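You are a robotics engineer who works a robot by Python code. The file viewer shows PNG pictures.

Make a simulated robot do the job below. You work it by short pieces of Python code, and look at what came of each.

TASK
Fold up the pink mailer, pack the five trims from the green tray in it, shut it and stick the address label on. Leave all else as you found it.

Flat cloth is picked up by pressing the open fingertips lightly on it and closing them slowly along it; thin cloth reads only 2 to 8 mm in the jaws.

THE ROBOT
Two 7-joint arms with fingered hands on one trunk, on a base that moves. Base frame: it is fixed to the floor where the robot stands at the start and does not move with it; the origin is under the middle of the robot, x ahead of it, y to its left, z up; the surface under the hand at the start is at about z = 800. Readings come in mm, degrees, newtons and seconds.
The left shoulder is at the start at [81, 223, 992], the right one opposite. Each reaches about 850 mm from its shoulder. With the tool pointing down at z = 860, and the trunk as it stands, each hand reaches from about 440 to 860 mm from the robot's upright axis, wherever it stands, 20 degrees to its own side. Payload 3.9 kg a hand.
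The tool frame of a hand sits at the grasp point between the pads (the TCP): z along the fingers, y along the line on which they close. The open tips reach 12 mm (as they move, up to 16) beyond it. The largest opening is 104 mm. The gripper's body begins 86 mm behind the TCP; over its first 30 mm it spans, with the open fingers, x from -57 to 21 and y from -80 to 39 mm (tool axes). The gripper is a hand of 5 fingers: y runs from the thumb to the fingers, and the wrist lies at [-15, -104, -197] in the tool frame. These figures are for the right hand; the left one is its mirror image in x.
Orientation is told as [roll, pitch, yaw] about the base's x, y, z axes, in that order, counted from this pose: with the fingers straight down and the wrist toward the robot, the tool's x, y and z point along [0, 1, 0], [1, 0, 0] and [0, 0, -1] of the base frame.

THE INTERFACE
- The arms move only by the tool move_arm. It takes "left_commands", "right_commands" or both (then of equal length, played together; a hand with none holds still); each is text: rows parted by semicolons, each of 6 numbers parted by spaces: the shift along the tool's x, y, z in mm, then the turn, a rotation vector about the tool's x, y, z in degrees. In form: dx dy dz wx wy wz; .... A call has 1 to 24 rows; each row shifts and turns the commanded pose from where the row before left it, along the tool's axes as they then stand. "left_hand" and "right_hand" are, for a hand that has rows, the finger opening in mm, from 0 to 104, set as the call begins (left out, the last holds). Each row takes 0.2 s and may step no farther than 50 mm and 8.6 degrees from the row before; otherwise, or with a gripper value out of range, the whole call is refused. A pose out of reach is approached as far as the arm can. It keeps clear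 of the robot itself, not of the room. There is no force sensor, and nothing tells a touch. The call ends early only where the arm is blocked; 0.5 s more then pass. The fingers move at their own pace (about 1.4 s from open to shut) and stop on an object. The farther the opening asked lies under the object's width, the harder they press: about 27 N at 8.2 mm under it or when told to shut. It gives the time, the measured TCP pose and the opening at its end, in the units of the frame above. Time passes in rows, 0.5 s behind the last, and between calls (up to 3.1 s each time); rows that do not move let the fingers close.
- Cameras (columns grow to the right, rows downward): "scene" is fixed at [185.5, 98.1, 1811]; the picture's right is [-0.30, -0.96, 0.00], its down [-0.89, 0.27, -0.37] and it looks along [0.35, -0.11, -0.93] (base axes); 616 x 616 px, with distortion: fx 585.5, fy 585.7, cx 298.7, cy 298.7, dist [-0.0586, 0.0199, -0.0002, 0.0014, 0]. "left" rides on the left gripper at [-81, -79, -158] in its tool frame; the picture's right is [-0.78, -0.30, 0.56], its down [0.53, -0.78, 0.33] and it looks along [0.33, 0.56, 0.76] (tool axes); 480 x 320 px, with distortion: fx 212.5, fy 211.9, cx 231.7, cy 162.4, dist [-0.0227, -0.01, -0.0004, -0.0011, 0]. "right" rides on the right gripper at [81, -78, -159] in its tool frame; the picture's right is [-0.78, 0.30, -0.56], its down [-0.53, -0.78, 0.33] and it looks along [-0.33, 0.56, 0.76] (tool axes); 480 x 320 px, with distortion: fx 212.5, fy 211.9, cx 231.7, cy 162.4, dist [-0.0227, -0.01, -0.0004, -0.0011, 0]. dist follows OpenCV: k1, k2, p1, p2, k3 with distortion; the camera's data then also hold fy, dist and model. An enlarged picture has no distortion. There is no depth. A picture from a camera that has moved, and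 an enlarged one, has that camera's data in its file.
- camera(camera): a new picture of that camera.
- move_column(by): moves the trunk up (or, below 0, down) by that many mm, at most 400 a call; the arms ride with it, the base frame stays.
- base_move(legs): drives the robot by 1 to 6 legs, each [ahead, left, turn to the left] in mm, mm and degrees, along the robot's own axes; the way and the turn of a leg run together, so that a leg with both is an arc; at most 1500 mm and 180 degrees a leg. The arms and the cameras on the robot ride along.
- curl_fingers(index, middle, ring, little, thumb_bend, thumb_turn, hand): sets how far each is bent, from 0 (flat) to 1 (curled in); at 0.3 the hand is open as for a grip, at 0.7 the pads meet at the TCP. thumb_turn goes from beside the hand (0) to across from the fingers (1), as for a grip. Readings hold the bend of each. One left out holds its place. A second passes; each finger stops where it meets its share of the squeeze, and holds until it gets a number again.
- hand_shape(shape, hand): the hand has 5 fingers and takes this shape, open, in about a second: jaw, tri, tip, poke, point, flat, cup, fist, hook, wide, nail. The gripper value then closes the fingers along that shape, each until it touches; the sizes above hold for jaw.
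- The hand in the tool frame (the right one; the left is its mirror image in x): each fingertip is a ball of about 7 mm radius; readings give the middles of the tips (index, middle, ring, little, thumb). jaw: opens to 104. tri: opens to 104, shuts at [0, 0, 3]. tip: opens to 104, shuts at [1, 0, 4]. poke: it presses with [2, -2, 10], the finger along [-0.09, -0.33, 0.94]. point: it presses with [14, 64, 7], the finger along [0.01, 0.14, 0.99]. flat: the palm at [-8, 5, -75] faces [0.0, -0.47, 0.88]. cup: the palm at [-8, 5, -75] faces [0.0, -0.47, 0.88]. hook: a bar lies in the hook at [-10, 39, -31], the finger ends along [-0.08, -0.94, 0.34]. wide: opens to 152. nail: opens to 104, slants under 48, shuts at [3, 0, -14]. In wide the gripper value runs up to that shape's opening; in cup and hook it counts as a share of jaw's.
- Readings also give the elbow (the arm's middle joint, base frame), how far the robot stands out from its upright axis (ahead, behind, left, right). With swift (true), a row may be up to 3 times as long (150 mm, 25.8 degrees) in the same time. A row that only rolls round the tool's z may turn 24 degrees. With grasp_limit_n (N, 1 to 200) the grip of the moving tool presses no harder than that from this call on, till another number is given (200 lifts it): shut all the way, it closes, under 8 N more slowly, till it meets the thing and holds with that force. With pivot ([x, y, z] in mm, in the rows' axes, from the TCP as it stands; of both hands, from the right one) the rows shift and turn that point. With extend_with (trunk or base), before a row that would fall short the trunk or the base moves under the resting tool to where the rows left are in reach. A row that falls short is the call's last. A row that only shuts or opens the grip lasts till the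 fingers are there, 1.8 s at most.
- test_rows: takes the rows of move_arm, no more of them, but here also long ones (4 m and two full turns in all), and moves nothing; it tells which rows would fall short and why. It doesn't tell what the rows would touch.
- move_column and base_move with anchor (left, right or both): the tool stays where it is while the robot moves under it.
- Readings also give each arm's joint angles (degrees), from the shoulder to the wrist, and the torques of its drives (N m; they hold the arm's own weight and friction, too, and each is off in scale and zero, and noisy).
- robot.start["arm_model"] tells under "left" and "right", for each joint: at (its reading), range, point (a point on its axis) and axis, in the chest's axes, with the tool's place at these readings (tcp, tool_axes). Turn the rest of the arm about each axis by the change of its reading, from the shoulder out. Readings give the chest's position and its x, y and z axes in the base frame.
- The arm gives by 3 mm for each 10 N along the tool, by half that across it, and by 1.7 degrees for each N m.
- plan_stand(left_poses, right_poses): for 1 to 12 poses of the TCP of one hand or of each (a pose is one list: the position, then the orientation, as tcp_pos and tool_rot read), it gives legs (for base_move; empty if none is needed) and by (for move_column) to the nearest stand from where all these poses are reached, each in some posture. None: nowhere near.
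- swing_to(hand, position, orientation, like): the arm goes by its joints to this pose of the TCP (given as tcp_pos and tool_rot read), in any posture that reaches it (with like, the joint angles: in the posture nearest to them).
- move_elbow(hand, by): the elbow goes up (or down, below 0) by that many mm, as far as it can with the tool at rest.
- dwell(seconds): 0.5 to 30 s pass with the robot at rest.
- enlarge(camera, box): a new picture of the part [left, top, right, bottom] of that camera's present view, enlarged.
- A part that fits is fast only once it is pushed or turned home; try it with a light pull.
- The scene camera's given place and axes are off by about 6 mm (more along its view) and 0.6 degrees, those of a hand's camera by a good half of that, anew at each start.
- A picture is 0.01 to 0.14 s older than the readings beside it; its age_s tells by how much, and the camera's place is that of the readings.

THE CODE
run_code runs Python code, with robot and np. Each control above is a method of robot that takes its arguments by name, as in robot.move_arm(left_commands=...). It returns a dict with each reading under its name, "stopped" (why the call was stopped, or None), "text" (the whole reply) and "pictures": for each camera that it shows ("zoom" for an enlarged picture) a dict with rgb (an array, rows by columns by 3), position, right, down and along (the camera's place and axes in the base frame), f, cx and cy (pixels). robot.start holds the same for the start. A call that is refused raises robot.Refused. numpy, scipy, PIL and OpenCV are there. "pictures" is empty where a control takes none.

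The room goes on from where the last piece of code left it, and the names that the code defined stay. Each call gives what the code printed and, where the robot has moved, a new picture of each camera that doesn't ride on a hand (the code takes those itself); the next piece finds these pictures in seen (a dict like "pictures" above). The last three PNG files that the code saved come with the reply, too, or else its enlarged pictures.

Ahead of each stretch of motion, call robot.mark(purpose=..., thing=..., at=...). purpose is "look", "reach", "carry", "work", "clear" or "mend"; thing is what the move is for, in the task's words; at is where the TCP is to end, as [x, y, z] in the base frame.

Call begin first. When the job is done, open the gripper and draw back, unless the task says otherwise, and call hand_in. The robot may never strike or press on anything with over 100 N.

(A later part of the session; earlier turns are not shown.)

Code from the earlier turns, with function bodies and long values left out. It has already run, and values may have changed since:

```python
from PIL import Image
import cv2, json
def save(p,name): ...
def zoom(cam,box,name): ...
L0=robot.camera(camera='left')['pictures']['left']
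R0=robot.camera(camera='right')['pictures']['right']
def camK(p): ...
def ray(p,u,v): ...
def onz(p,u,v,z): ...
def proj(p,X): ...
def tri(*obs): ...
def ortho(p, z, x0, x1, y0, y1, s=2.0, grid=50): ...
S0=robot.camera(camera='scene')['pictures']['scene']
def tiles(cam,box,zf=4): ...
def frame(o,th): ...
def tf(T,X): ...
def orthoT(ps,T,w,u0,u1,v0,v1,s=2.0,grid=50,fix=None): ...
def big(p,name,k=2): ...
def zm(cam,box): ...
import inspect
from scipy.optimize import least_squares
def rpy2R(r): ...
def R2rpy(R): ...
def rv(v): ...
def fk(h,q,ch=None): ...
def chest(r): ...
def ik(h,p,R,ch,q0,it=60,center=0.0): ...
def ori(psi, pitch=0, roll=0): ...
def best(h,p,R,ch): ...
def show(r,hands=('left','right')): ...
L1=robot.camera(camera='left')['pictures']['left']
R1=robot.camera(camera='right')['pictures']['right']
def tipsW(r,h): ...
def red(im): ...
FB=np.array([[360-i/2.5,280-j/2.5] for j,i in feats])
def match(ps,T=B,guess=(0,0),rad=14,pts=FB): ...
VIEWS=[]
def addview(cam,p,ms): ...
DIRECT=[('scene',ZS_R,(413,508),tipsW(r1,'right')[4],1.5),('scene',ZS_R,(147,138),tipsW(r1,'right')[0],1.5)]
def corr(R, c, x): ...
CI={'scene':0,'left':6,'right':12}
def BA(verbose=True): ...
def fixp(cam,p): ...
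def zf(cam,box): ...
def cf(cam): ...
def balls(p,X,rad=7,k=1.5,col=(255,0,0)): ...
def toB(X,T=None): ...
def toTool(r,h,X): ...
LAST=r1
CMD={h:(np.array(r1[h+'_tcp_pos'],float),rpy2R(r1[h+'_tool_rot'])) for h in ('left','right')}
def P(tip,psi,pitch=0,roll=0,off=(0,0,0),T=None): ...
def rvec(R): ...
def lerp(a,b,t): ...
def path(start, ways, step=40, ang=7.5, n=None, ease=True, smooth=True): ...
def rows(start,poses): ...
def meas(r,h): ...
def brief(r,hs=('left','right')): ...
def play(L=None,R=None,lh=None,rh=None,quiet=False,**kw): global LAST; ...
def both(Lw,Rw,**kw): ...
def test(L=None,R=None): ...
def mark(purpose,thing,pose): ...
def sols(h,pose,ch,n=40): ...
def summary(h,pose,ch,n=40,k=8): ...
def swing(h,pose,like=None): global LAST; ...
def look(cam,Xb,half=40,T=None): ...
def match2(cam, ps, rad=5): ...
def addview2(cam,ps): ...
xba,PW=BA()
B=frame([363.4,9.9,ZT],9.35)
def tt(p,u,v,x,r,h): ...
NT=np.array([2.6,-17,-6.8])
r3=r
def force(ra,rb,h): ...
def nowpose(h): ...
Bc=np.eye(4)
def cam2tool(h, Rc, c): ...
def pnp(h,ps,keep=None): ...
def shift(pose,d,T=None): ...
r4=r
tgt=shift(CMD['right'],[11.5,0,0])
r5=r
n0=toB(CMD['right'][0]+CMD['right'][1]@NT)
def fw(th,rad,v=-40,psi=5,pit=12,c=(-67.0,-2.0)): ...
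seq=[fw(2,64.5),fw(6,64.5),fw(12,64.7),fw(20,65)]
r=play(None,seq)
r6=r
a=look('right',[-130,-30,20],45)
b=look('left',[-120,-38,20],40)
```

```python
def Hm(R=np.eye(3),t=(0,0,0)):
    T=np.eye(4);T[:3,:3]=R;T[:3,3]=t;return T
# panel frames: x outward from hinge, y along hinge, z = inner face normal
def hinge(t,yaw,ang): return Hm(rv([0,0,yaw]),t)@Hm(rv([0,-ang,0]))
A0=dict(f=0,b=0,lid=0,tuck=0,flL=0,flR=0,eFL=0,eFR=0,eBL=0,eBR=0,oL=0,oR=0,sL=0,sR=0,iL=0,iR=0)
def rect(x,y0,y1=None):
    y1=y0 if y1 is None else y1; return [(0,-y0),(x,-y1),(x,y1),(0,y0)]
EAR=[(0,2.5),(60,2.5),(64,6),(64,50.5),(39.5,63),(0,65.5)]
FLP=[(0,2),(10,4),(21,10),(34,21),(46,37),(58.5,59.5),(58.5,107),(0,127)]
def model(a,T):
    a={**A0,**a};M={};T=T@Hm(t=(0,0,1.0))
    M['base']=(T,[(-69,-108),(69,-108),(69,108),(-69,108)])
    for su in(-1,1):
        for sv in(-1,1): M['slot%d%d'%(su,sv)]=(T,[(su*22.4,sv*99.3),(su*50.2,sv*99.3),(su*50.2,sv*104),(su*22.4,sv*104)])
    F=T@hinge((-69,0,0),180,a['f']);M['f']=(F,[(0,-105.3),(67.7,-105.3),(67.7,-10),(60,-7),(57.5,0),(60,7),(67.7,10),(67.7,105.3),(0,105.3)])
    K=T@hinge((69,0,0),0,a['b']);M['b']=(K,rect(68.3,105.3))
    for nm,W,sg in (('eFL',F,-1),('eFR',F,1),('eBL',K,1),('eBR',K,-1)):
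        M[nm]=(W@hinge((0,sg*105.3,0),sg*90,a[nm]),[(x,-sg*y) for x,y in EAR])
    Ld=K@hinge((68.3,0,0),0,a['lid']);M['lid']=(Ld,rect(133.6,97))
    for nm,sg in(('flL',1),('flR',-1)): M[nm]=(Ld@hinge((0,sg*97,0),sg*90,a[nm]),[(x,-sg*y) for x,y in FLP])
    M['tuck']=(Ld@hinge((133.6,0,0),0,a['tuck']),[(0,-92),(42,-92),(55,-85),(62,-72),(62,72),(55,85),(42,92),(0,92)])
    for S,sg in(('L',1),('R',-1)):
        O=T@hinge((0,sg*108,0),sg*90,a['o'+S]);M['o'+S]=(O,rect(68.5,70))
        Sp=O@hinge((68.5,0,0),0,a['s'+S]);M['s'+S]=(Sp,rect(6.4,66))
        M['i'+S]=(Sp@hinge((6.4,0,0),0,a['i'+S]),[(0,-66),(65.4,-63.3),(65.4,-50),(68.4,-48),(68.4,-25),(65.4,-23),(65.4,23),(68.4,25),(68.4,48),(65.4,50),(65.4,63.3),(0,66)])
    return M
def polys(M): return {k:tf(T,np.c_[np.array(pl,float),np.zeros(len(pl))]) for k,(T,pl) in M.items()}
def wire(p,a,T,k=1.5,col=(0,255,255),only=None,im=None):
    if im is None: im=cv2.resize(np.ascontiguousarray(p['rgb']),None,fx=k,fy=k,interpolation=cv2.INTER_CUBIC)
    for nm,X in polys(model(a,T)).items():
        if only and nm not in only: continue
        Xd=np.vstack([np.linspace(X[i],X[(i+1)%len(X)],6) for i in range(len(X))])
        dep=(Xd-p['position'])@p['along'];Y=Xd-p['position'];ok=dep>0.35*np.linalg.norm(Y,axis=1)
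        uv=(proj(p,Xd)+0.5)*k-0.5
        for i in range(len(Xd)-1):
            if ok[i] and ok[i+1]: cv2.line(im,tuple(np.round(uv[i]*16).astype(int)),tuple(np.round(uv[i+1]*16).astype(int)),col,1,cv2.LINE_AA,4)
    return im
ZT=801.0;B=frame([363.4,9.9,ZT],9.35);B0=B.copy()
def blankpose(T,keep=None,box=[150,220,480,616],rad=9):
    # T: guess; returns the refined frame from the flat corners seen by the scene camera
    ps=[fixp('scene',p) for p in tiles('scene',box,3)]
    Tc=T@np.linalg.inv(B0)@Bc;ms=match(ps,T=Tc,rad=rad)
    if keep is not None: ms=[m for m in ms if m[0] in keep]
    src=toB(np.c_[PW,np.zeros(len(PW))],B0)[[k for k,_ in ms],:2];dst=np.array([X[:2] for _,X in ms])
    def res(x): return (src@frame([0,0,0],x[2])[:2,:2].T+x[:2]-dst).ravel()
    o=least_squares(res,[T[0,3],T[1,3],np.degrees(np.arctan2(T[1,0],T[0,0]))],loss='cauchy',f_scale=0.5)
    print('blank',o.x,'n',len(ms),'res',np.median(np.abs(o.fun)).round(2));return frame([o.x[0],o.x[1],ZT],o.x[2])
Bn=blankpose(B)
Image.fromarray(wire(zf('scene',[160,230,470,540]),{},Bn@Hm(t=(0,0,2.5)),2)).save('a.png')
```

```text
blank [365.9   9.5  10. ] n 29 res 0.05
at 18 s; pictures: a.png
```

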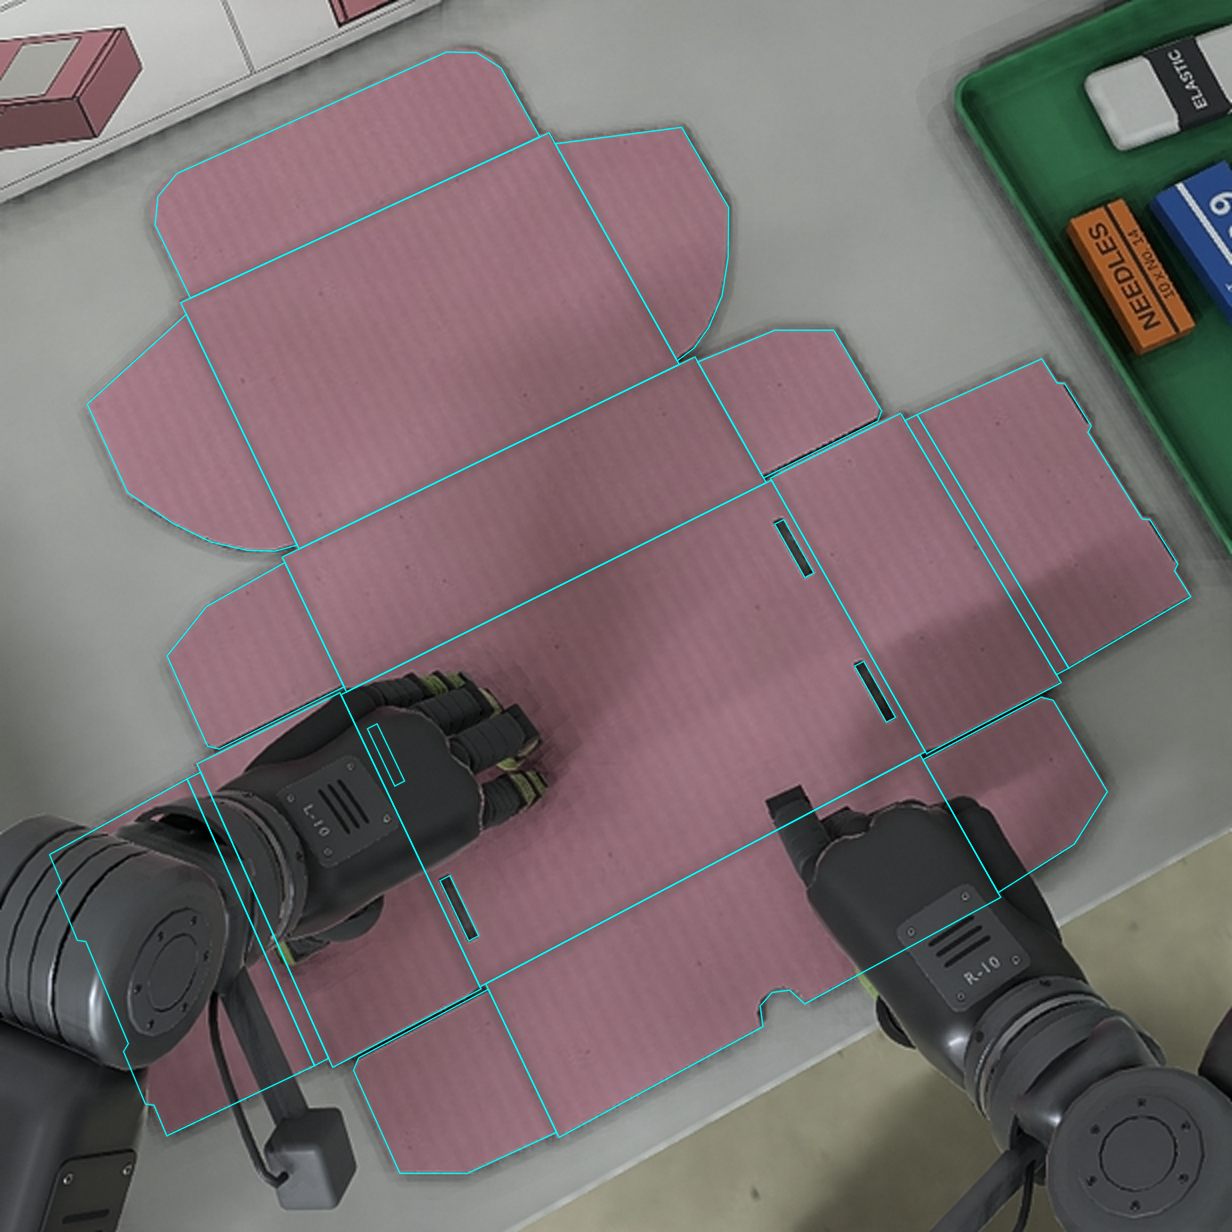

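```python
S1=fixp('scene',S0);La=fixp('left',L1);Lb=fixp('left',L0);Ra=fixp('right',R1);Rb=fixp('right',R0)
def plane_line(p,uv1,uv2):
    c,a=ray(p,*uv1);_,b=ray(p,*uv2);n=np.cross(a,b);return c,n/np.linalg.norm(n)
def line_tri(pa,A,pb,Bs):
    c,n=plane_line(pa,*A);out=[]
    for uv in Bs:
        o,d=ray(pb,*uv);out.append(o+d*((c-o)@n)/(d@n))
    return np.array(out)
Image.fromarray(La['rgb']).resize((1440,960),Image.LANCZOS).save('a.png')
Image.fromarray(cf('scene')['rgb'][200:616,0:260]).resize((780,1248),Image.LANCZOS).save('b.png')
```

```text
at 18 s; pictures: a.png, b.png
```

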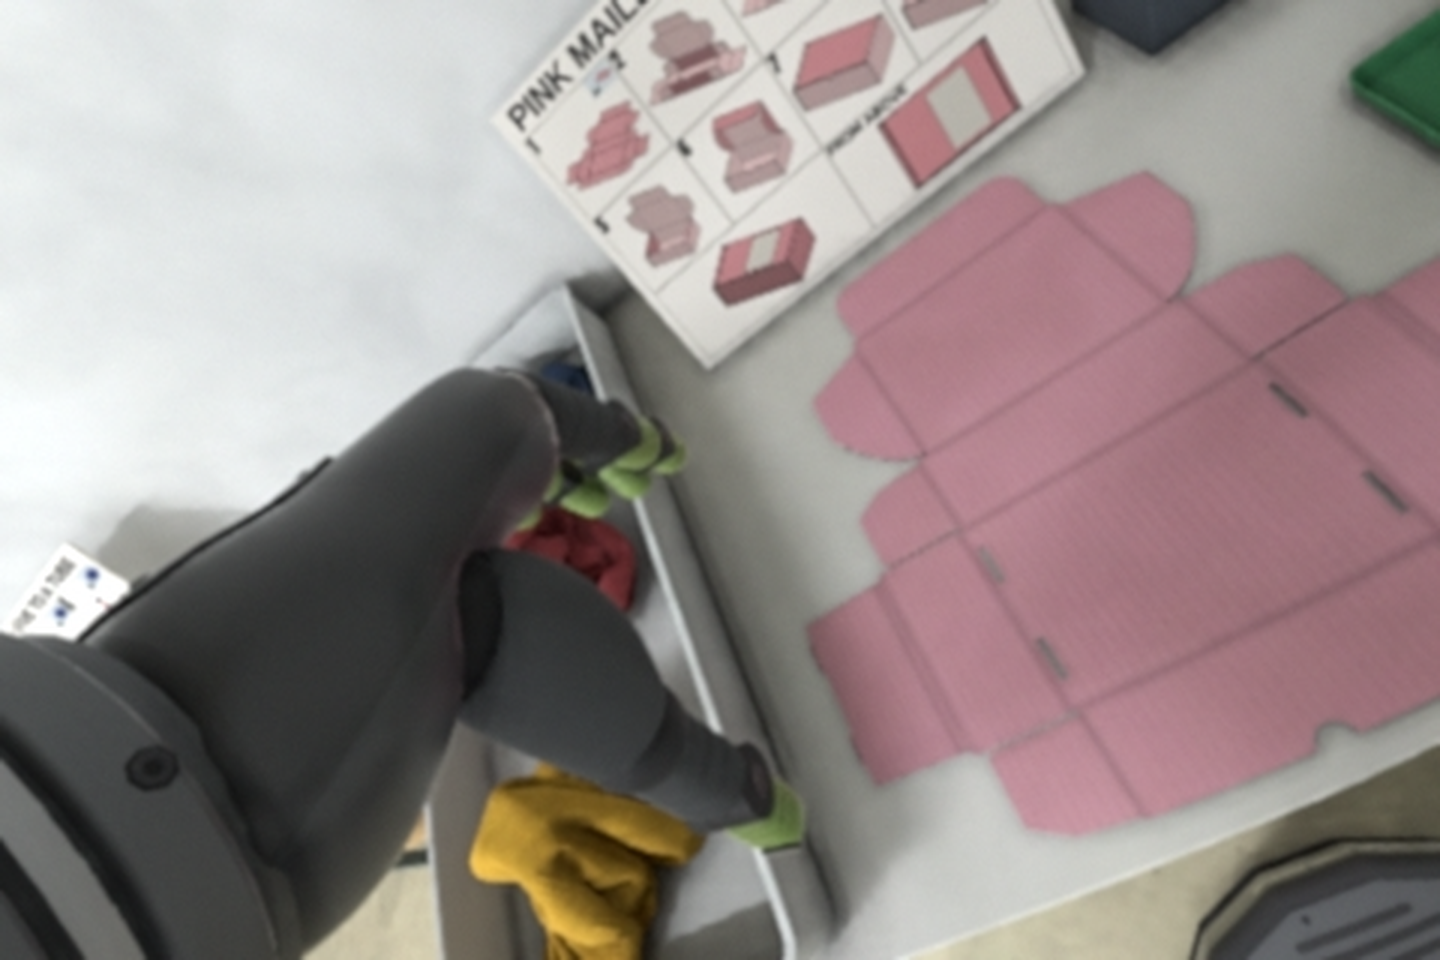

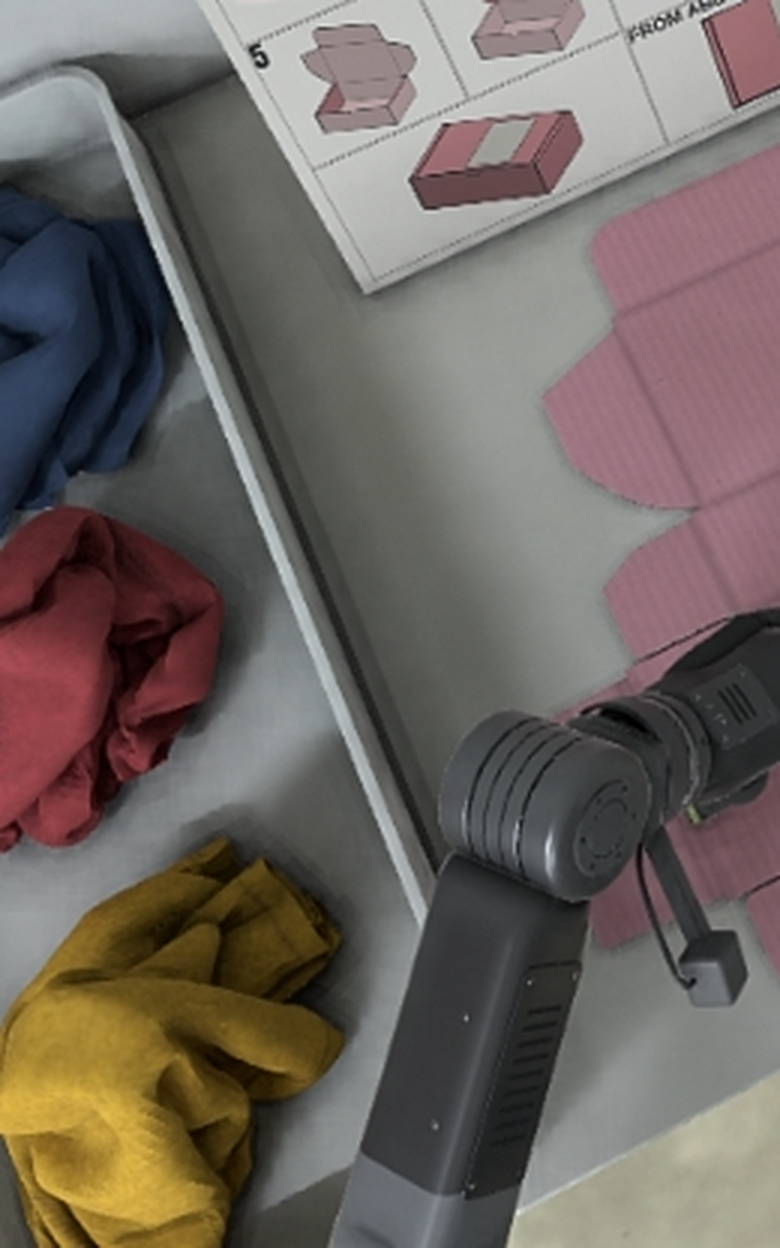

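```python
src=inspect.getsource(BA) if False else None
def BA2():
    n=len(FB);nv=len(VIEWS)
    def res(x):
        out=[];z=x[18];Pp=np.c_[x[19:19+2*n].reshape(n,2),np.full(n,z)];vx=x[19+2*n:].reshape(nv,6)
        for iv,(cam,R,c,obs) in enumerate(VIEWS):
            R2,c2=corr(R,c,x[CI[cam]:CI[cam]+6]+(vx[iv] if cam!='scene' else 0))
            ks=[k for k,_ in obs];D=np.array([d for _,d in obs])@R2;out.append(np.cross(D,Pp[ks]-c2).ravel()/0.35)
        for cam,p,(u,v),X,sg in DIRECT:
            K,d,R,c=camK(p);_,rr=ray(p,u,v);R2,c2=corr(R,c,x[CI[cam]:CI[cam]+6]);out.append(np.cross(R2.T@(R@rr),X-c2)/(sg*1.5))
        out+= [x[0:3]/[5,5,8],x[3:6]/0.5,x[6:9]/3,x[9:12]/0.35,x[12:15]/3,x[15:18]/0.35,(vx[:,:3]/1.0).ravel(),(vx[:,3:]/0.15).ravel(),[(z-803.0)/0.5]]
        return np.concatenate(out)
    o=least_squares(res,xba,loss='soft_l1',f_scale=2);x=o.x
    with np.printoptions(precision=2): print(x[:19])
    return x,x[19:19+2*n].reshape(n,2)
xba,PW=BA2();CAL={c:xba[i:i+6] for c,i in CI.items()}
c0=PW[13:21].mean(0);dv=PW[17:21].mean(0)-PW[13:17].mean(0);th0=np.degrees(np.arctan2(-dv[0],dv[1]));print(c0,th0,np.linalg.norm(dv))
ZT=801.3;B0=frame([c0[0],c0[1],ZT],th0)
Afit=np.linalg.lstsq(np.c_[FB,np.ones(len(FB))],PW,rcond=None)[0]
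Bc=np.eye(4);Bc[:2,:2]=Afit[:2].T;Bc[:2,3]=Afit[2];Bc[2,3]=xba[18]-2
B=blankpose(B0)
S1=fixp('scene',S0);La=fixp('left',L1);Lb=fixp('left',L0);Ra=fixp('right',R1);Rb=fixp('right',R0)
print('bin rim',toB(line_tri(S1,((140/3,200+200/3),(420/3,200+915/3)),La,[(640/3,510/3),(715/3,715/3),(785/3,930/3)])))
print('table edge',toB([onz(S1,u,v,ZT) for u,v in [(200,592),(440,447),(600,362)]]))
print('tray corner',[ (toB(X),e) for X,e in [tri((S1,402,252),(Ra,(1403-960)/2,250/2),(La,903/2,50/2))]])
Image.fromarray(np.zeros((8,8,3),np.uint8)).save('a.png')
```

```text
[  1.41  -2.82   3.66   0.45  -0.29  -0.14  -0.64  -1.74   2.44  -0.19  -0.08  -0.19  -0.19   4.68  -2.37   0.08  -0.28  -0.22 803.22]
[364.2   9.7] 9.353496778720462 203.7118108983381
blank [366.7   9.4  10. ] n 29 res 0.06
bin rim [[ 200.7  316.9   79.4]
 [  16.7  317.5   70.2]
 [-119.6  314.2   80.6]]
table edge [[-165.   296.4    0. ]
 [-144.3 -156.     0. ]
 [-150.3 -492.5    0. ]]
tray corner [(array([ 196.8, -283.1,   11.8]), [1.3, 0.6, 0.9])]
at 18 s; pictures: a.png
```

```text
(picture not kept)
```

```python
def basemove(legs,**kw):
    global LAST
    before={h:meas(LAST,h) for h in CMD};b0=LAST['robot x, y, heading']
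    r=robot.base_move(legs=legs,**kw);LAST=r;b1=r['robot x, y, heading']
    print('base',b0,'->',b1,r['stopped']);return r
mark('carry','pink mailer',shift(CMD['left'],[-135,0,-2]))
r=play([shift(CMD['left'],[0,0,-2])],None);print(force(r3,r,'left'))
rb=r
r=basemove([[-135,0,0]]);r7=r
d=np.mean([meas(r,h)[0]-meas(rb,h)[0] for h in CMD],0);print(d)
for h in CMD: CMD[h]=(CMD[h][0]+d*[1,1,0],CMD[h][1])
brief(r);print(force(r3,r,'left'))
Bg=B.copy();Bg[:2,3]+=d[:2]
try: Bn=blankpose(Bg)
except Exception as e: print(e)
Image.fromarray(np.zeros((8,8,3),np.uint8)).save('a.png')
```

```text
t 18.4 stopped None
  left tcpB [-10.2 112.3  10.8] err [ 0.7 -2.3  6.1] [-0.8 -0.8  0.1] gap 104.1 idx [-6.6 53.8  8.9] mid [10.  55.   7.6] thb [-19.8 171.9   8.1] 
    q [65.9, 35.6, -55.1, 87.9, 86.6, -72.6, -39.1] tq [12.15, 3.4, 4.7, 0.64, 0.24, -0.4, -0.14]
[ 1.7 -1.   6.7]
base [-171.3, -74.9, 8.5] -> [-296.9, -90.4, 8.7] None
[-129.6  -21.9    1.4]
t 20.4 stopped None
  left tcpB [-142.9  112.2   12.2] err [-0.4 -3.5  7.5] [-1.1 -0.9 -0.6] gap 103.4 idx [-140.    53.6   10.6] mid [-124.7   56.3    9.8] thb [-151.8  171.9    9.2] 
    q [65.7, 35.6, -54.9, 87.7, 87.2, -72.7, -40.0] tq [12.63, 3.43, 4.53, -0.23, -0.55, 0.14, -0.11]
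  right tcpB [-243.7  -36.2   19.9] err [1.3 1.4 1. ] [-0.2  0.3  0. ] gap 30.8 idx [-224.5  -32.6   38.6] mid [-256.8  -45.8   65.6] thb [-269.6  -36.    30.4] 
    q [89.0, 29.6, -102.2, 130.5, 25.6, -90.3, 100.2] tq [14.83, -0.05, 6.16, 1.71, -0.96, -0.13, 0.03]
[-2.3 -0.5  8.7]
operands could not be broadcast together with shapes (0,2) (0,)
at 20 s; pictures: scene, a.png
```

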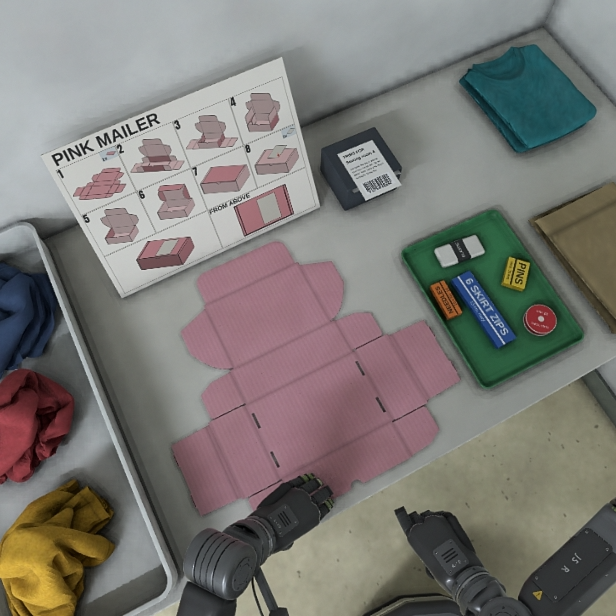

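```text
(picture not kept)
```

```python
B=blankpose(B)
for h in CMD: pass
CMD['left']=(CMD['left'][0]+B[:3,:3]@np.array([0,-2,4]),CMD['left'][1])
mark('mend','pink mailer',P([-45,15,7],-50,0,off=(-14,106,-19)))
r=play(path(CMD['left'],[(shift(CMD['left'],[15,0,28])[0],B[:3,:3]@ori(-66,0))]),None)
r=robot.hand_shape(shape='flat',hand='left');LAST=r;show(r,['left'])
r8=r
Image.fromarray(np.hstack([cf('left')['rgb'],cf('right')['rgb']])).resize((1920,640),Image.LANCZOS).save('a.png')
```

```text
blank [367.8   9.1  10. ] n 31 res 0.06
t 21.4 stopped None
  left tcpB [-128.8  114.2   40.5] err [-0.2  0.1  3.8] [-1.4 -1.  -0.5] gap 104.1 idx [-111.1   58.2   39.3] mid [-95.   64.3  38.3] thb [-152.7  169.6   37.1] 
    q [67.3, 37.2, -54.0, 92.6, 79.7, -70.2, -21.2] tq [15.77, 2.96, 7.36, 1.65, 0.28, 0.67, -0.02]
t 22.3 stopped None
left [220.5, 99.8, 841.4] [0.2, -1.6, -56.6] gap 0.4 flat bend [0.0, 0.03, 0.02, 0.04, 0.34, 0.2] 
  tips [[-11.4, 95.5, -23.3], [10.4, 102.0, -14.2], [32.0, 96.0, -21.1], [53.6, 72.9, -32.1], [-45.9, 54.1, -45.2]] 
  q [67.3, 37.1, -54.0, 92.4, 79.8, -70.2, -21.5] elb [-77.2, 353.5, 958.8] 
  tq [16.53, 2.11, 7.19, 1.46, 0.43, 0.71, -0.05]
base [-296.9, -90.4, 8.6] chest [-291.4, -90.3, 1088.9] [-205.0, 186.0]
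at 22 s; pictures: scene, a.png
```

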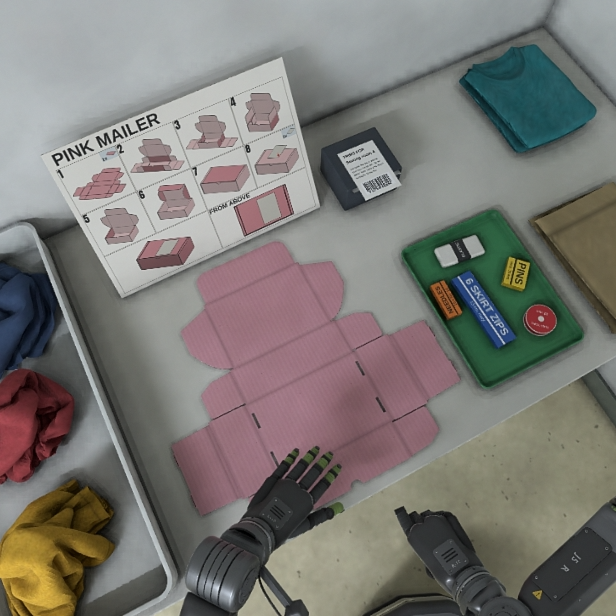

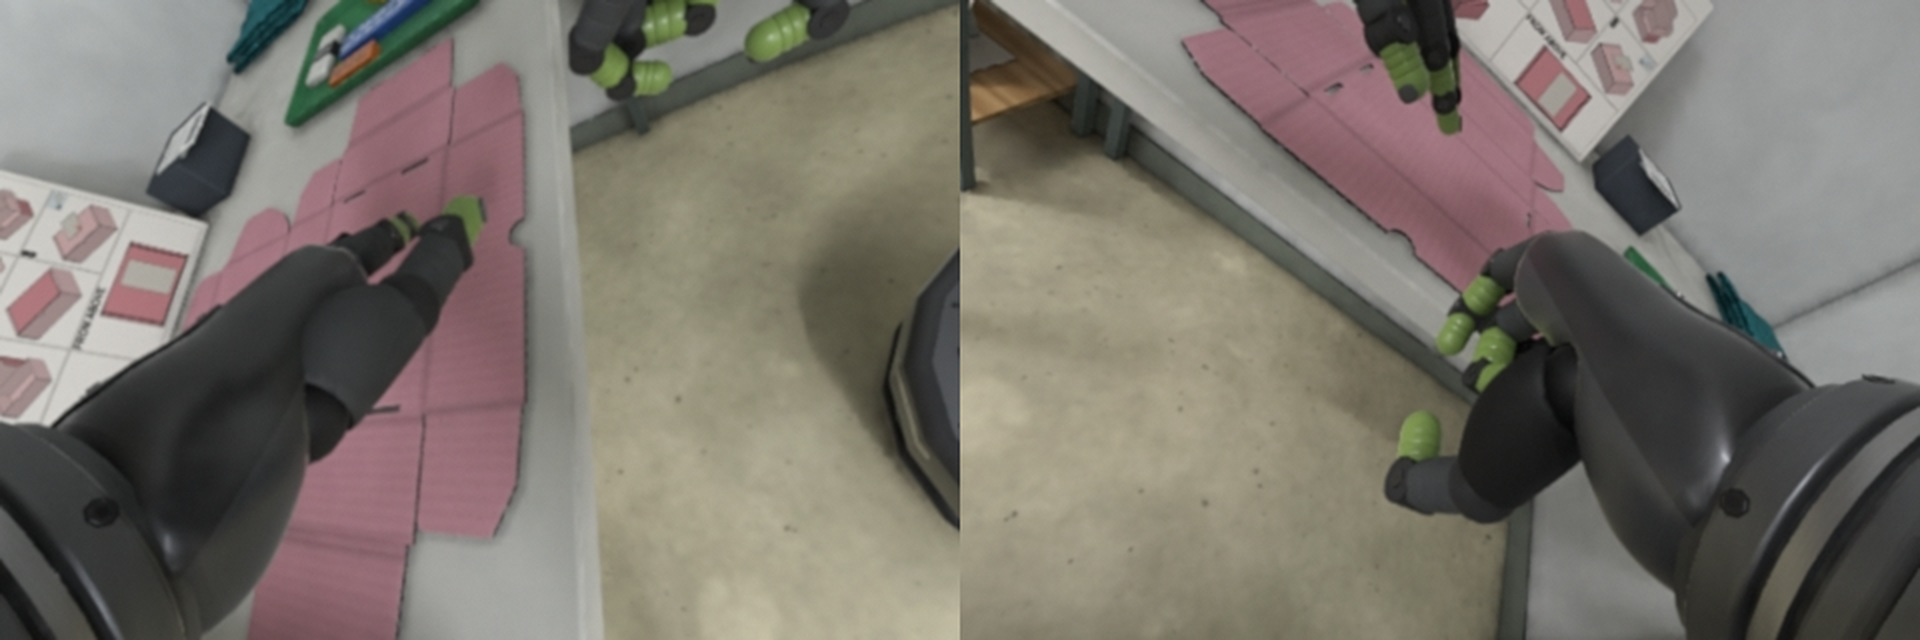

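```python
def sync(*hs):
    for h in hs: CMD[h]=meas(LAST,h)
sync('left')
MIDL=np.array([10.4,102,-14.2]);MIDR=MIDL*[-1,1,1];IDXR=np.array([11.4,95.5,-23.3])
B1=B@Hm(t=(-135,0,0))
pL=[P([-45,5,25],-50,0,off=MIDL),P([-45,5,4.5],-50,0,off=MIDL)]
pR=[P([-60,-170,90],35,15,off=MIDR,T=B1),P([90,-215,50],70,18,off=MIDR,T=B1)]
Lp,Rp=both(pL,pR);print(len(Lp));test(Lp,Rp)
ch8=chest(r8);print(toB(ch8[0],B1))
for nm,ps in [('entry',P([125,-80,7],70,18,off=MIDR,T=B1)),('up',P([85,-82,50],88,15,off=IDXR,T=B1)),('over',P([50,-82,50],92,10,off=IDXR,T=B1))]:
    print(nm);summary('right',ps,ch8,n=25,k=4)
```

```text
11
every row is in reach
left fingertips at the last pose, as now bent (base frame): [[304.0, -8.0, 814.0], [323.0, 5.0, 806.0], [333.0, 25.0, 812.0], [329.0, 56.0, 823.0], [250.0, -7.0, 836.0]]
right fingertips at the last pose, as now bent (base frame): [[338.0, -282.0, 827.0], [342.0, -319.0, 851.0], [357.0, -327.0, 858.0], [368.0, -331.0, 862.0], [330.0, -325.0, 814.0]]
[-531.5   16.8  287.6]
entry
   m 53 [ 65.  32. -55.  55. 110. -61. -71.] elbB [-389. -373.  141.]
   m 53 [ 72.  35. -71.  55. -56.  55. 105.] elbB [-383. -385.  169.]
   m 43 [  86.   36. -104.   55.  -24.   47.   92.] elbB [-366. -388.  227.]
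   m 41 [ 56.  23. -27.  55.  86. -74. -70.] elbB [-394. -334.   98.]
up
   m 23 [ 77.  17. -41.  25.  96. -89. -91.] elbB [-334. -299.  188.]
   m 23 [ 77.  17. -40.  25. -85.  89.  89.] elbB [-334. -298.  188.]
   m 23 [ 82.  20. -67.  25. -59.  83.  87.] elbB [-332. -311.  206.]
   m 20 [ 74.  13. -15.  25.  70. -95. -91.] elbB [-332. -280.  176.]
over
   m 41 [ 90.  29. -96.  44. -39.  74.  89.] elbB [-344. -356.  245.]
   m 34 [ 81.  28. -70.  44. -61.  81.  95.] elbB [-350. -352.  206.]
   m 29 [ 76.  26. -56.  44. 106. -86. -83.] elbB [-352. -343.  185.]
   m 12 [ 97. -11. 116.  44. 109. 100.  54.] elbB [-308. -172.  273.]
at 22 s; pictures: scene
```

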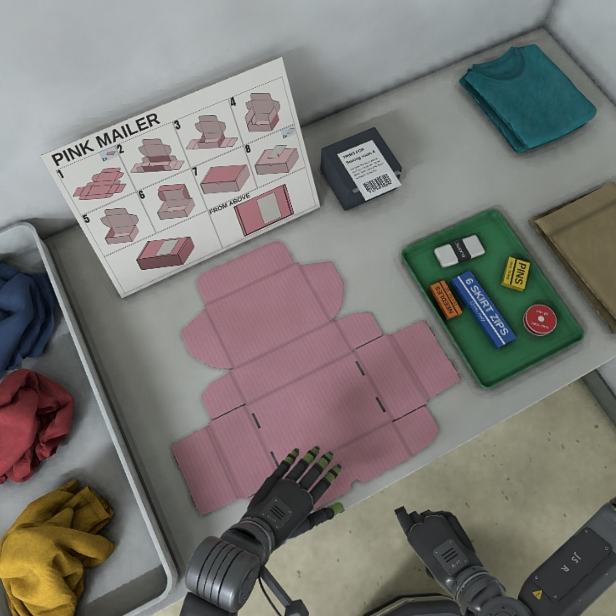

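```python
mark('reach','pink mailer',pL[-1])
r=robot.hand_shape(shape='flat',hand='right');LAST=r;print(r['right_fingertips']);sync('right')
pL=[P([-45,5,30],-50,0,off=MIDL),P([-45,5,13],-50,0,off=MIDL)]
Lp,Rp=both(pL,pR)
r=play(Lp,Rp);r9=r
```

```text
[[11.4, 94.1, -21.3], [-10.0, 102.9, -16.8], [-32.2, 92.8, -18.4], [-56.2, 67.6, -28.4], [47.3, 53.6, -44.6]]
t 26.8 stopped None
  left tcpB [-116.4   74.3   -2.2] err [ 2.1 -2.2 -1. ] [0.  0.4 0.1] gap 0.4 idx [-64.4  -4.2  18.4] mid [-40.1  -0.4  17.2] thb [-110.8    3.6   44.8] 
    q [64.8, 31.2, -58.4, 92.7, 61.4, -66.2, 2.1] tq [16.8, 1.73, 7.0, 1.96, 0.09, 0.71, -0.08]
  right tcpB [ -86.6 -301.6    5.5] err [-0.1 -3.2  0.5] [ 0.1 -0.  -0.1] gap 96.1 idx [ -69.4 -218.8   59.3] mid [ -43.6 -216.4   57.2] thb [-111.1 -251.1   67.9] 
    q [81.7, 51.1, -85.6, 56.2, 142.9, -63.7, -86.4] tq [17.97, 1.67, 6.33, 0.43, 0.95, 0.07, 0.08]
at 27 s; pictures: scene
```

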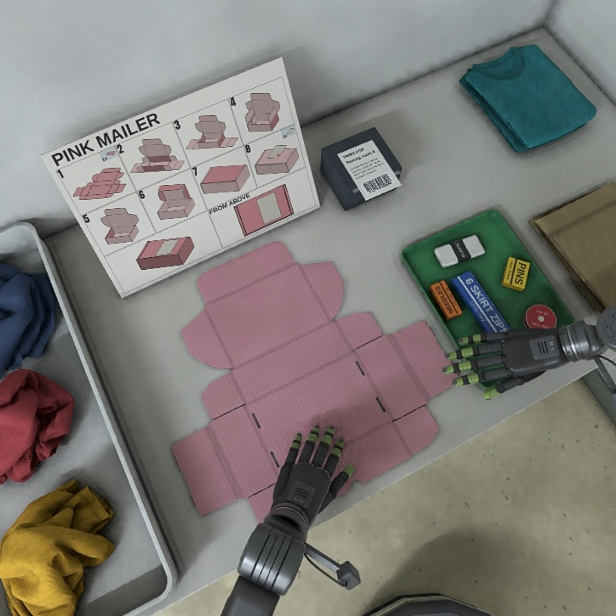

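```python
print(r9['left_fingertips'],r9['right_fingertips'],r9['left_bend'])
FLL=np.array(r9['left_fingertips']);FLR=np.array(r9['right_fingertips'])
r=play(path(CMD['left'],[shift(CMD['left'],[0,0,-12.5])],step=7),None);F=force(r9,r,'left');print(F);r10=r
if 3.5<F[2]<20:
    tgt=shift(CMD['left'],[-135,0,0]);mark('carry','pink mailer',tgt)
    r=play(path(CMD['left'],[tgt],step=20),None);r11=r;print(force(r9,r,'left'))
```

```text
[[-10.8, 93.4, -21.1], [10.2, 106.2, -20.0], [32.4, 97.4, -23.7], [54.1, 74.1, -33.7], [-41.4, 57.4, -47.2]] [[12.4, 96.3, -25.1], [-11.0, 106.2, -19.7], [-32.7, 97.9, -24.8], [-55.0, 75.3, -36.9], [40.4, 56.5, -47.2]] [0.01, 0.0, 0.0, 0.01, 0.7, 0.0]
t 27.9 stopped None
  left tcpB [-117.5   75.2  -13.1] err [ 1.  -1.3  0.6] [-0.2 -0.1  0.2] gap 0.4 idx [-65.4  -4.    8.3] mid [-39.7   0.4   7.6] thb [-112.2    4.8   34.4] 
    q [63.5, 31.4, -58.6, 92.4, 60.7, -64.6, 1.6] tq [14.68, 2.52, 6.45, 1.93, 0.05, 0.5, -0.08]
[ 0.2 -0.   2.5]
at 28 s; pictures: scene
```

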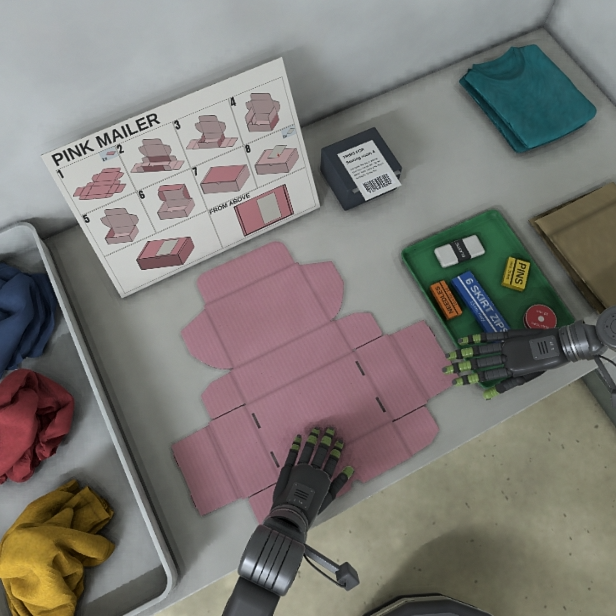

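```python
st=CMD['left'];mark('carry','pink mailer',shift(st,[-135,0,-3]))
r=play([shift(st,[0,0,-2.5]),shift(st,[-8,0,-3]),shift(st,[-24,0,-3]),shift(st,[-38,0,-3]),shift(st,[-45,0,-3])],None);r11=r;print(force(r9,r,'left'))
try: Bn=blankpose(B@Hm(t=(-43,0,0)));print(toB(Bn[:3,3]))
except Exception as e: print(e)
Image.fromarray(np.zeros((8,8,3),np.uint8)).save('a.png')
```

```text
t 29.5 stopped None
  left tcpB [-159.2   74.5  -15. ] err [ 4.3 -1.9  1.7] [-0.4 -0.6  0.4] gap 0.4 idx [-106.4   -7.1   12.4] mid [-81.2   0.1   6.6] thb [-154.     4.4   32.8] 
    q [60.8, 35.7, -59.7, 103.5, 57.1, -65.2, 9.3] tq [12.35, 2.56, 5.22, 1.43, 0.44, -0.01, -0.15]
[1.8 0.1 6.1]
blank [326.5   1.3   8.9] n 1 res 0.0
[-42.1  -0.5   0. ]
at 29 s; pictures: scene, a.png
```

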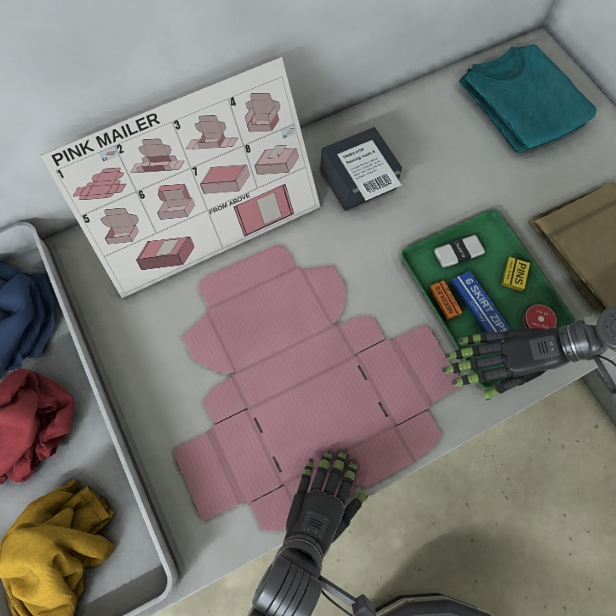

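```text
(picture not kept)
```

```python
B=blankpose(B@Hm(t=(-7,0,0)));print(toB([onz(S1,u,v,ZT) for u,v in [(200,592),(600,362)]]))
MIDL=FLL[1].copy();MIDR=FLR[1].copy()
up=shift(CMD['left'],[0,3,25])
pL=[up,P([50,190,40],-25,-10,off=MIDL),P([82,205,20],-22,-12,off=MIDL),P([82,205,8],-22,-12,off=MIDL)]
pR=[P([60,-208,45],35,-8,off=MIDR),P([82,-205,20],25,-12,off=MIDR),P([82,-205,8],25,-12,off=MIDR)]
Lp,Rp=both(pL,pR);print(len(Lp));test(Lp,Rp)
Image.fromarray(np.zeros((8,8,3),np.uint8)).save('a.png')
```

```text
blank [359.2   7.8  10. ] n 32 res 0.06
[[-157.6  296.5    0. ]
 [-142.1 -492.5    0. ]]
9
every row is in reach
left fingertips at the last pose, as now bent (base frame): [[394.0, 202.0, 817.0], [407.0, 223.0, 810.0], [403.0, 246.0, 815.0], [387.0, 271.0, 830.0], [354.0, 181.0, 846.0]]
right fingertips at the last pose, as now bent (base frame): [[455.0, -167.0, 817.0], [475.0, -181.0, 810.0], [482.0, -203.0, 816.0], [479.0, -232.0, 833.0], [411.0, -163.0, 847.0]]
at 29 s; pictures: scene, a.png
```

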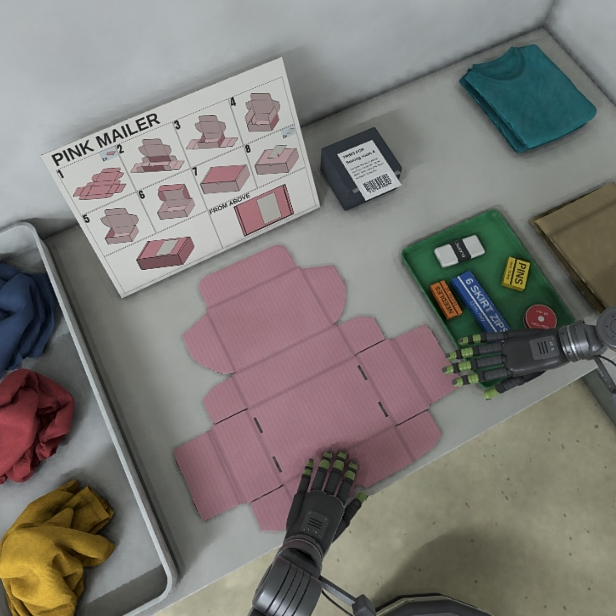

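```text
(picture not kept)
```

```python
mark('reach','side wings of the pink mailer',pR[-1])
r=play(Lp,Rp);r12=r
a=look('left',[72,205,4],35);b=look('right',[72,-205,4],35)
Image.fromarray(np.hstack([a['rgb'],b['rgb']])).resize((1920,640),Image.LANCZOS).save('a.png')
```

```text
t 31.8 stopped None
  left tcpB [-19.6 234.7  10.4] err [ 2.4 -1.3 -0.1] [ 0.3  0.2 -0.2] gap 0.4 idx [ 67.8 186.4  14.3] mid [ 83.7 204.4   6.5] thb [ 25.9 171.3  44.1] 
    q [74.2, 32.9, -56.8, 67.7, 61.3, -75.6, 6.2] tq [18.57, 2.89, 6.34, 1.99, -0.07, 0.59, -0.02]
  right tcpB [ -21.  -242.2   12.3] err [-0.5 -1.5  1.5] [ 0.1 -0.  -0.1] gap 96.1 idx [  64.  -189.1   17. ] mid [  81.6 -206.7    9.7] thb [  21.  -178.2   46.9] 
    q [104.3, 33.4, -116.6, 62.0, 107.4, -48.0, -1.8] tq [20.29, -1.37, 6.35, -2.06, 0.07, 0.84, -0.02]
at 32 s; pictures: scene, a.png
```

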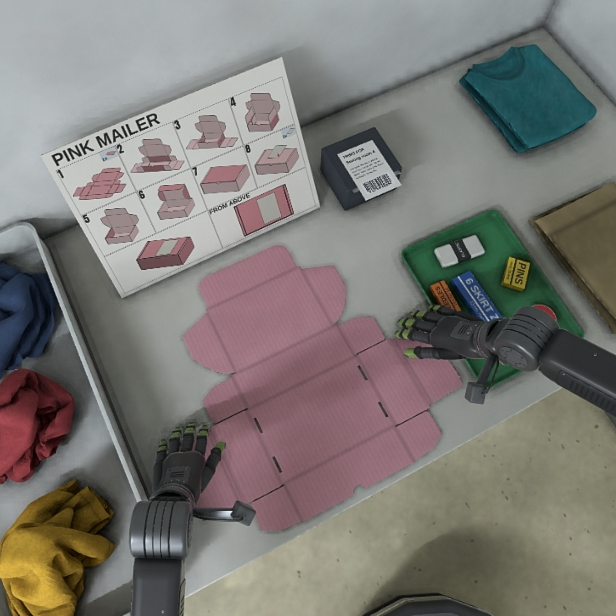

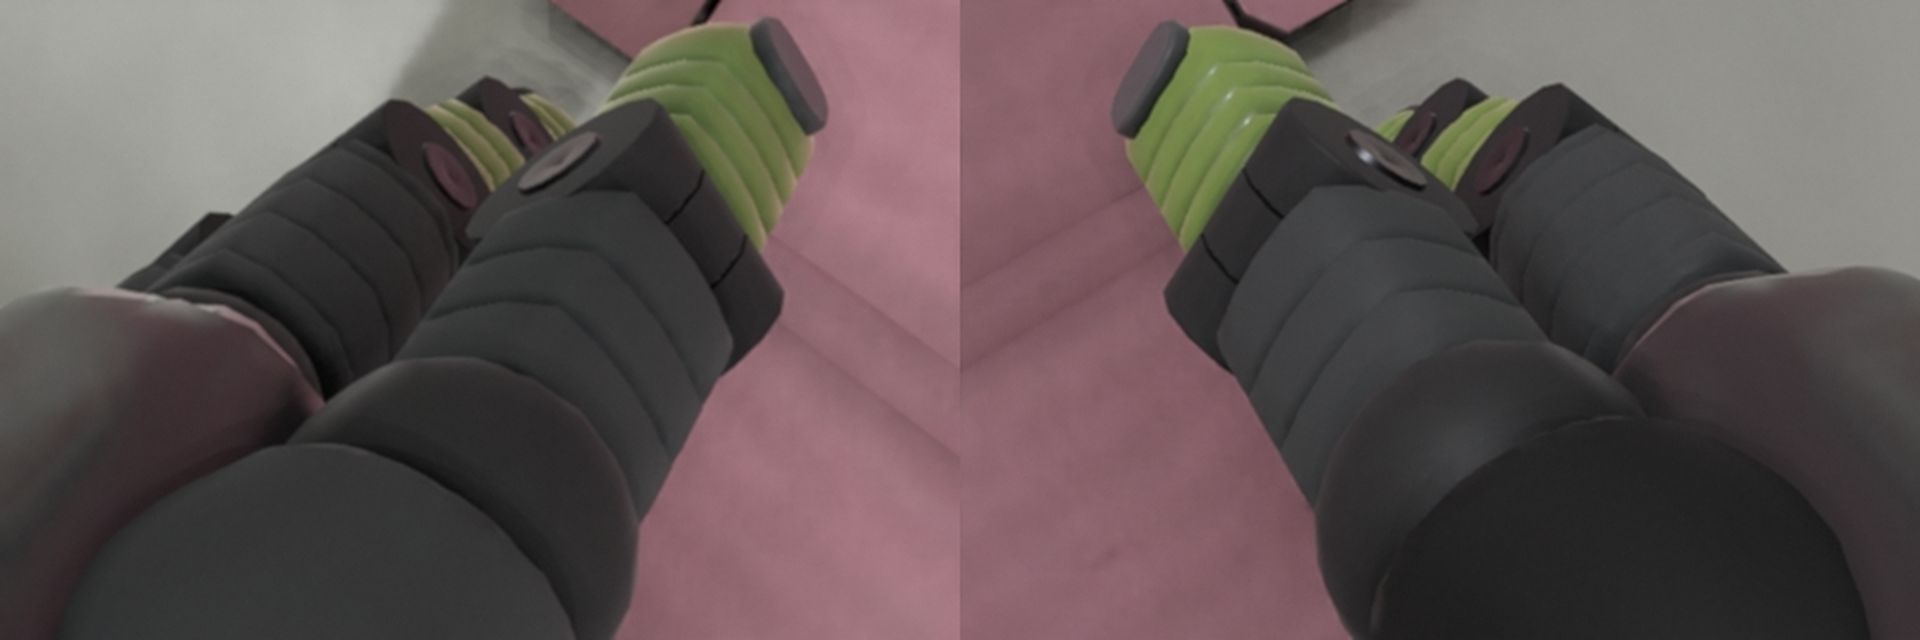

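```python
sl,sr=CMD['left'],CMD['right']
mark('carry','pink mailer',shift(sr,[-140,0,-6]))
Ls=[shift(sl,d) for d in ([-1,0,-3],[-6,0,-3.5],[-15,0,-3.5],[-30,0,-3.5],[-44,0,-3.5],[-52,0,-3.5])]
Rs=[shift(sr,d) for d in ([0,0,-5.5],[-4,0,-6],[-13,0,-6],[-28,0,-6],[-42,0,-6],[-50,0,-6])]
r=play(Ls,Rs);r13=r;print(force(r12,r,'left'),force(r12,r,'right'))
def blank0(name='a.png'): Image.fromarray(np.zeros((8,8,3),np.uint8)).save(name)
try: Bn=blankpose(B@Hm(t=(-36,0,0)));print(toB(Bn[:3,3]))
except Exception as e: print(e)
blank0()
```

```text
t 33.6 stopped None
  left tcpB [-73.  236.5   7. ] err [ 1.   0.5 -0. ] [0.3 0.  0. ] gap 0.4 idx [ 14.6 188.5  11.2] mid [ 31.5 205.9   3.9] thb [-27.3 173.3  40.9] 
    q [68.7, 40.7, -55.8, 84.6, 60.5, -77.5, 14.3] tq [16.19, 3.26, 6.63, 1.11, 0.11, 0.19, -0.09]
  right tcpB [ -69.1 -242.7    4.4] err [ 1.4 -2.1 -0.4] [ 0.6 -0.5 -0.2] gap 96.1 idx [  15.9 -189.9   10.2] mid [  35.  -206.9    4.2] thb [ -27.3 -179.1   39.8] 
    q [109.1, 40.7, -122.1, 79.0, 100.0, -42.8, 9.4] tq [16.92, -1.6, 5.29, -0.79, 0.08, 0.0, -0.01]
[ 1.1 -0.5  2.7] [2.6 0.1 4.2]
blank [321.9   1.1  10.4] n 30 res 0.08
[-37.8  -0.2   0. ]
at 34 s; pictures: scene, a.png
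```

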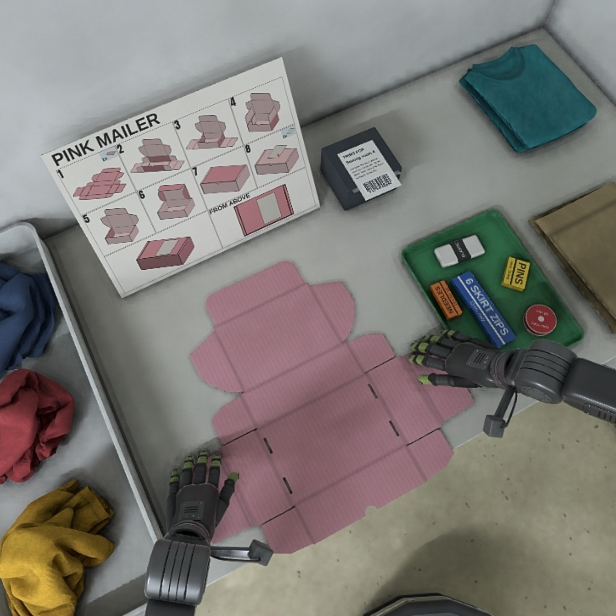

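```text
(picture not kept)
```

```python
Lp,Rp=both([shift(CMD['left'],[-90,0,0.5])],[shift(CMD['right'],[-89,0,0.5])],step=20)
r=play(Lp,Rp);r14=r;print(force(r12,r,'left'),force(r12,r,'right'))
B=blankpose(Bn@Hm(t=(-89,0,0)),box=[170,280,500,616]);print(toB([onz(S1,u,v,ZT) for u,v in [(200,592),(600,362)]]))
Image.fromarray(np.hstack([cf('left')['rgb'],cf('right')['rgb']])).resize((1920,640),Image.LANCZOS).save('a.png')
```

```text
t 35.3 stopped None
  left tcpB [-162.2  233.5    9.1] err [ 1.8 -2.5  1.6] [0.3 0.  0. ] gap 0.4 idx [-74.6 185.5  13.3] mid [-59.  202.1   5.3] thb [-116.5  170.3   43. ] 
    q [62.5, 51.8, -55.4, 107.4, 60.4, -79.3, 26.6] tq [13.44, 3.99, 6.86, 0.62, 0.02, 0.28, -0.08]
  right tcpB [-158.9 -241.6    5.5] err [ 0.7 -0.9  0.2] [ 0.5 -0.6 -0.2] gap 96.1 idx [ -73.9 -188.6   11.4] mid [ -57.1 -206.     3.8] thb [-117.1 -177.8   40.9] 
    q [113.6, 53.1, -123.8, 102.9, 83.3, -44.1, 26.6] tq [13.78, -2.02, 5.31, 0.17, 0.2, -0.06, -0.06]
[-0.5 -0.6  6.8] [ 2.4 -1.1  9.3]
blank [233.  -14.9  10.3] n 30 res 0.11
[[ -28.1  297.2    0. ]
 [ -16.2 -491.9    0. ]]
at 35 s; pictures: scene, a.png
```

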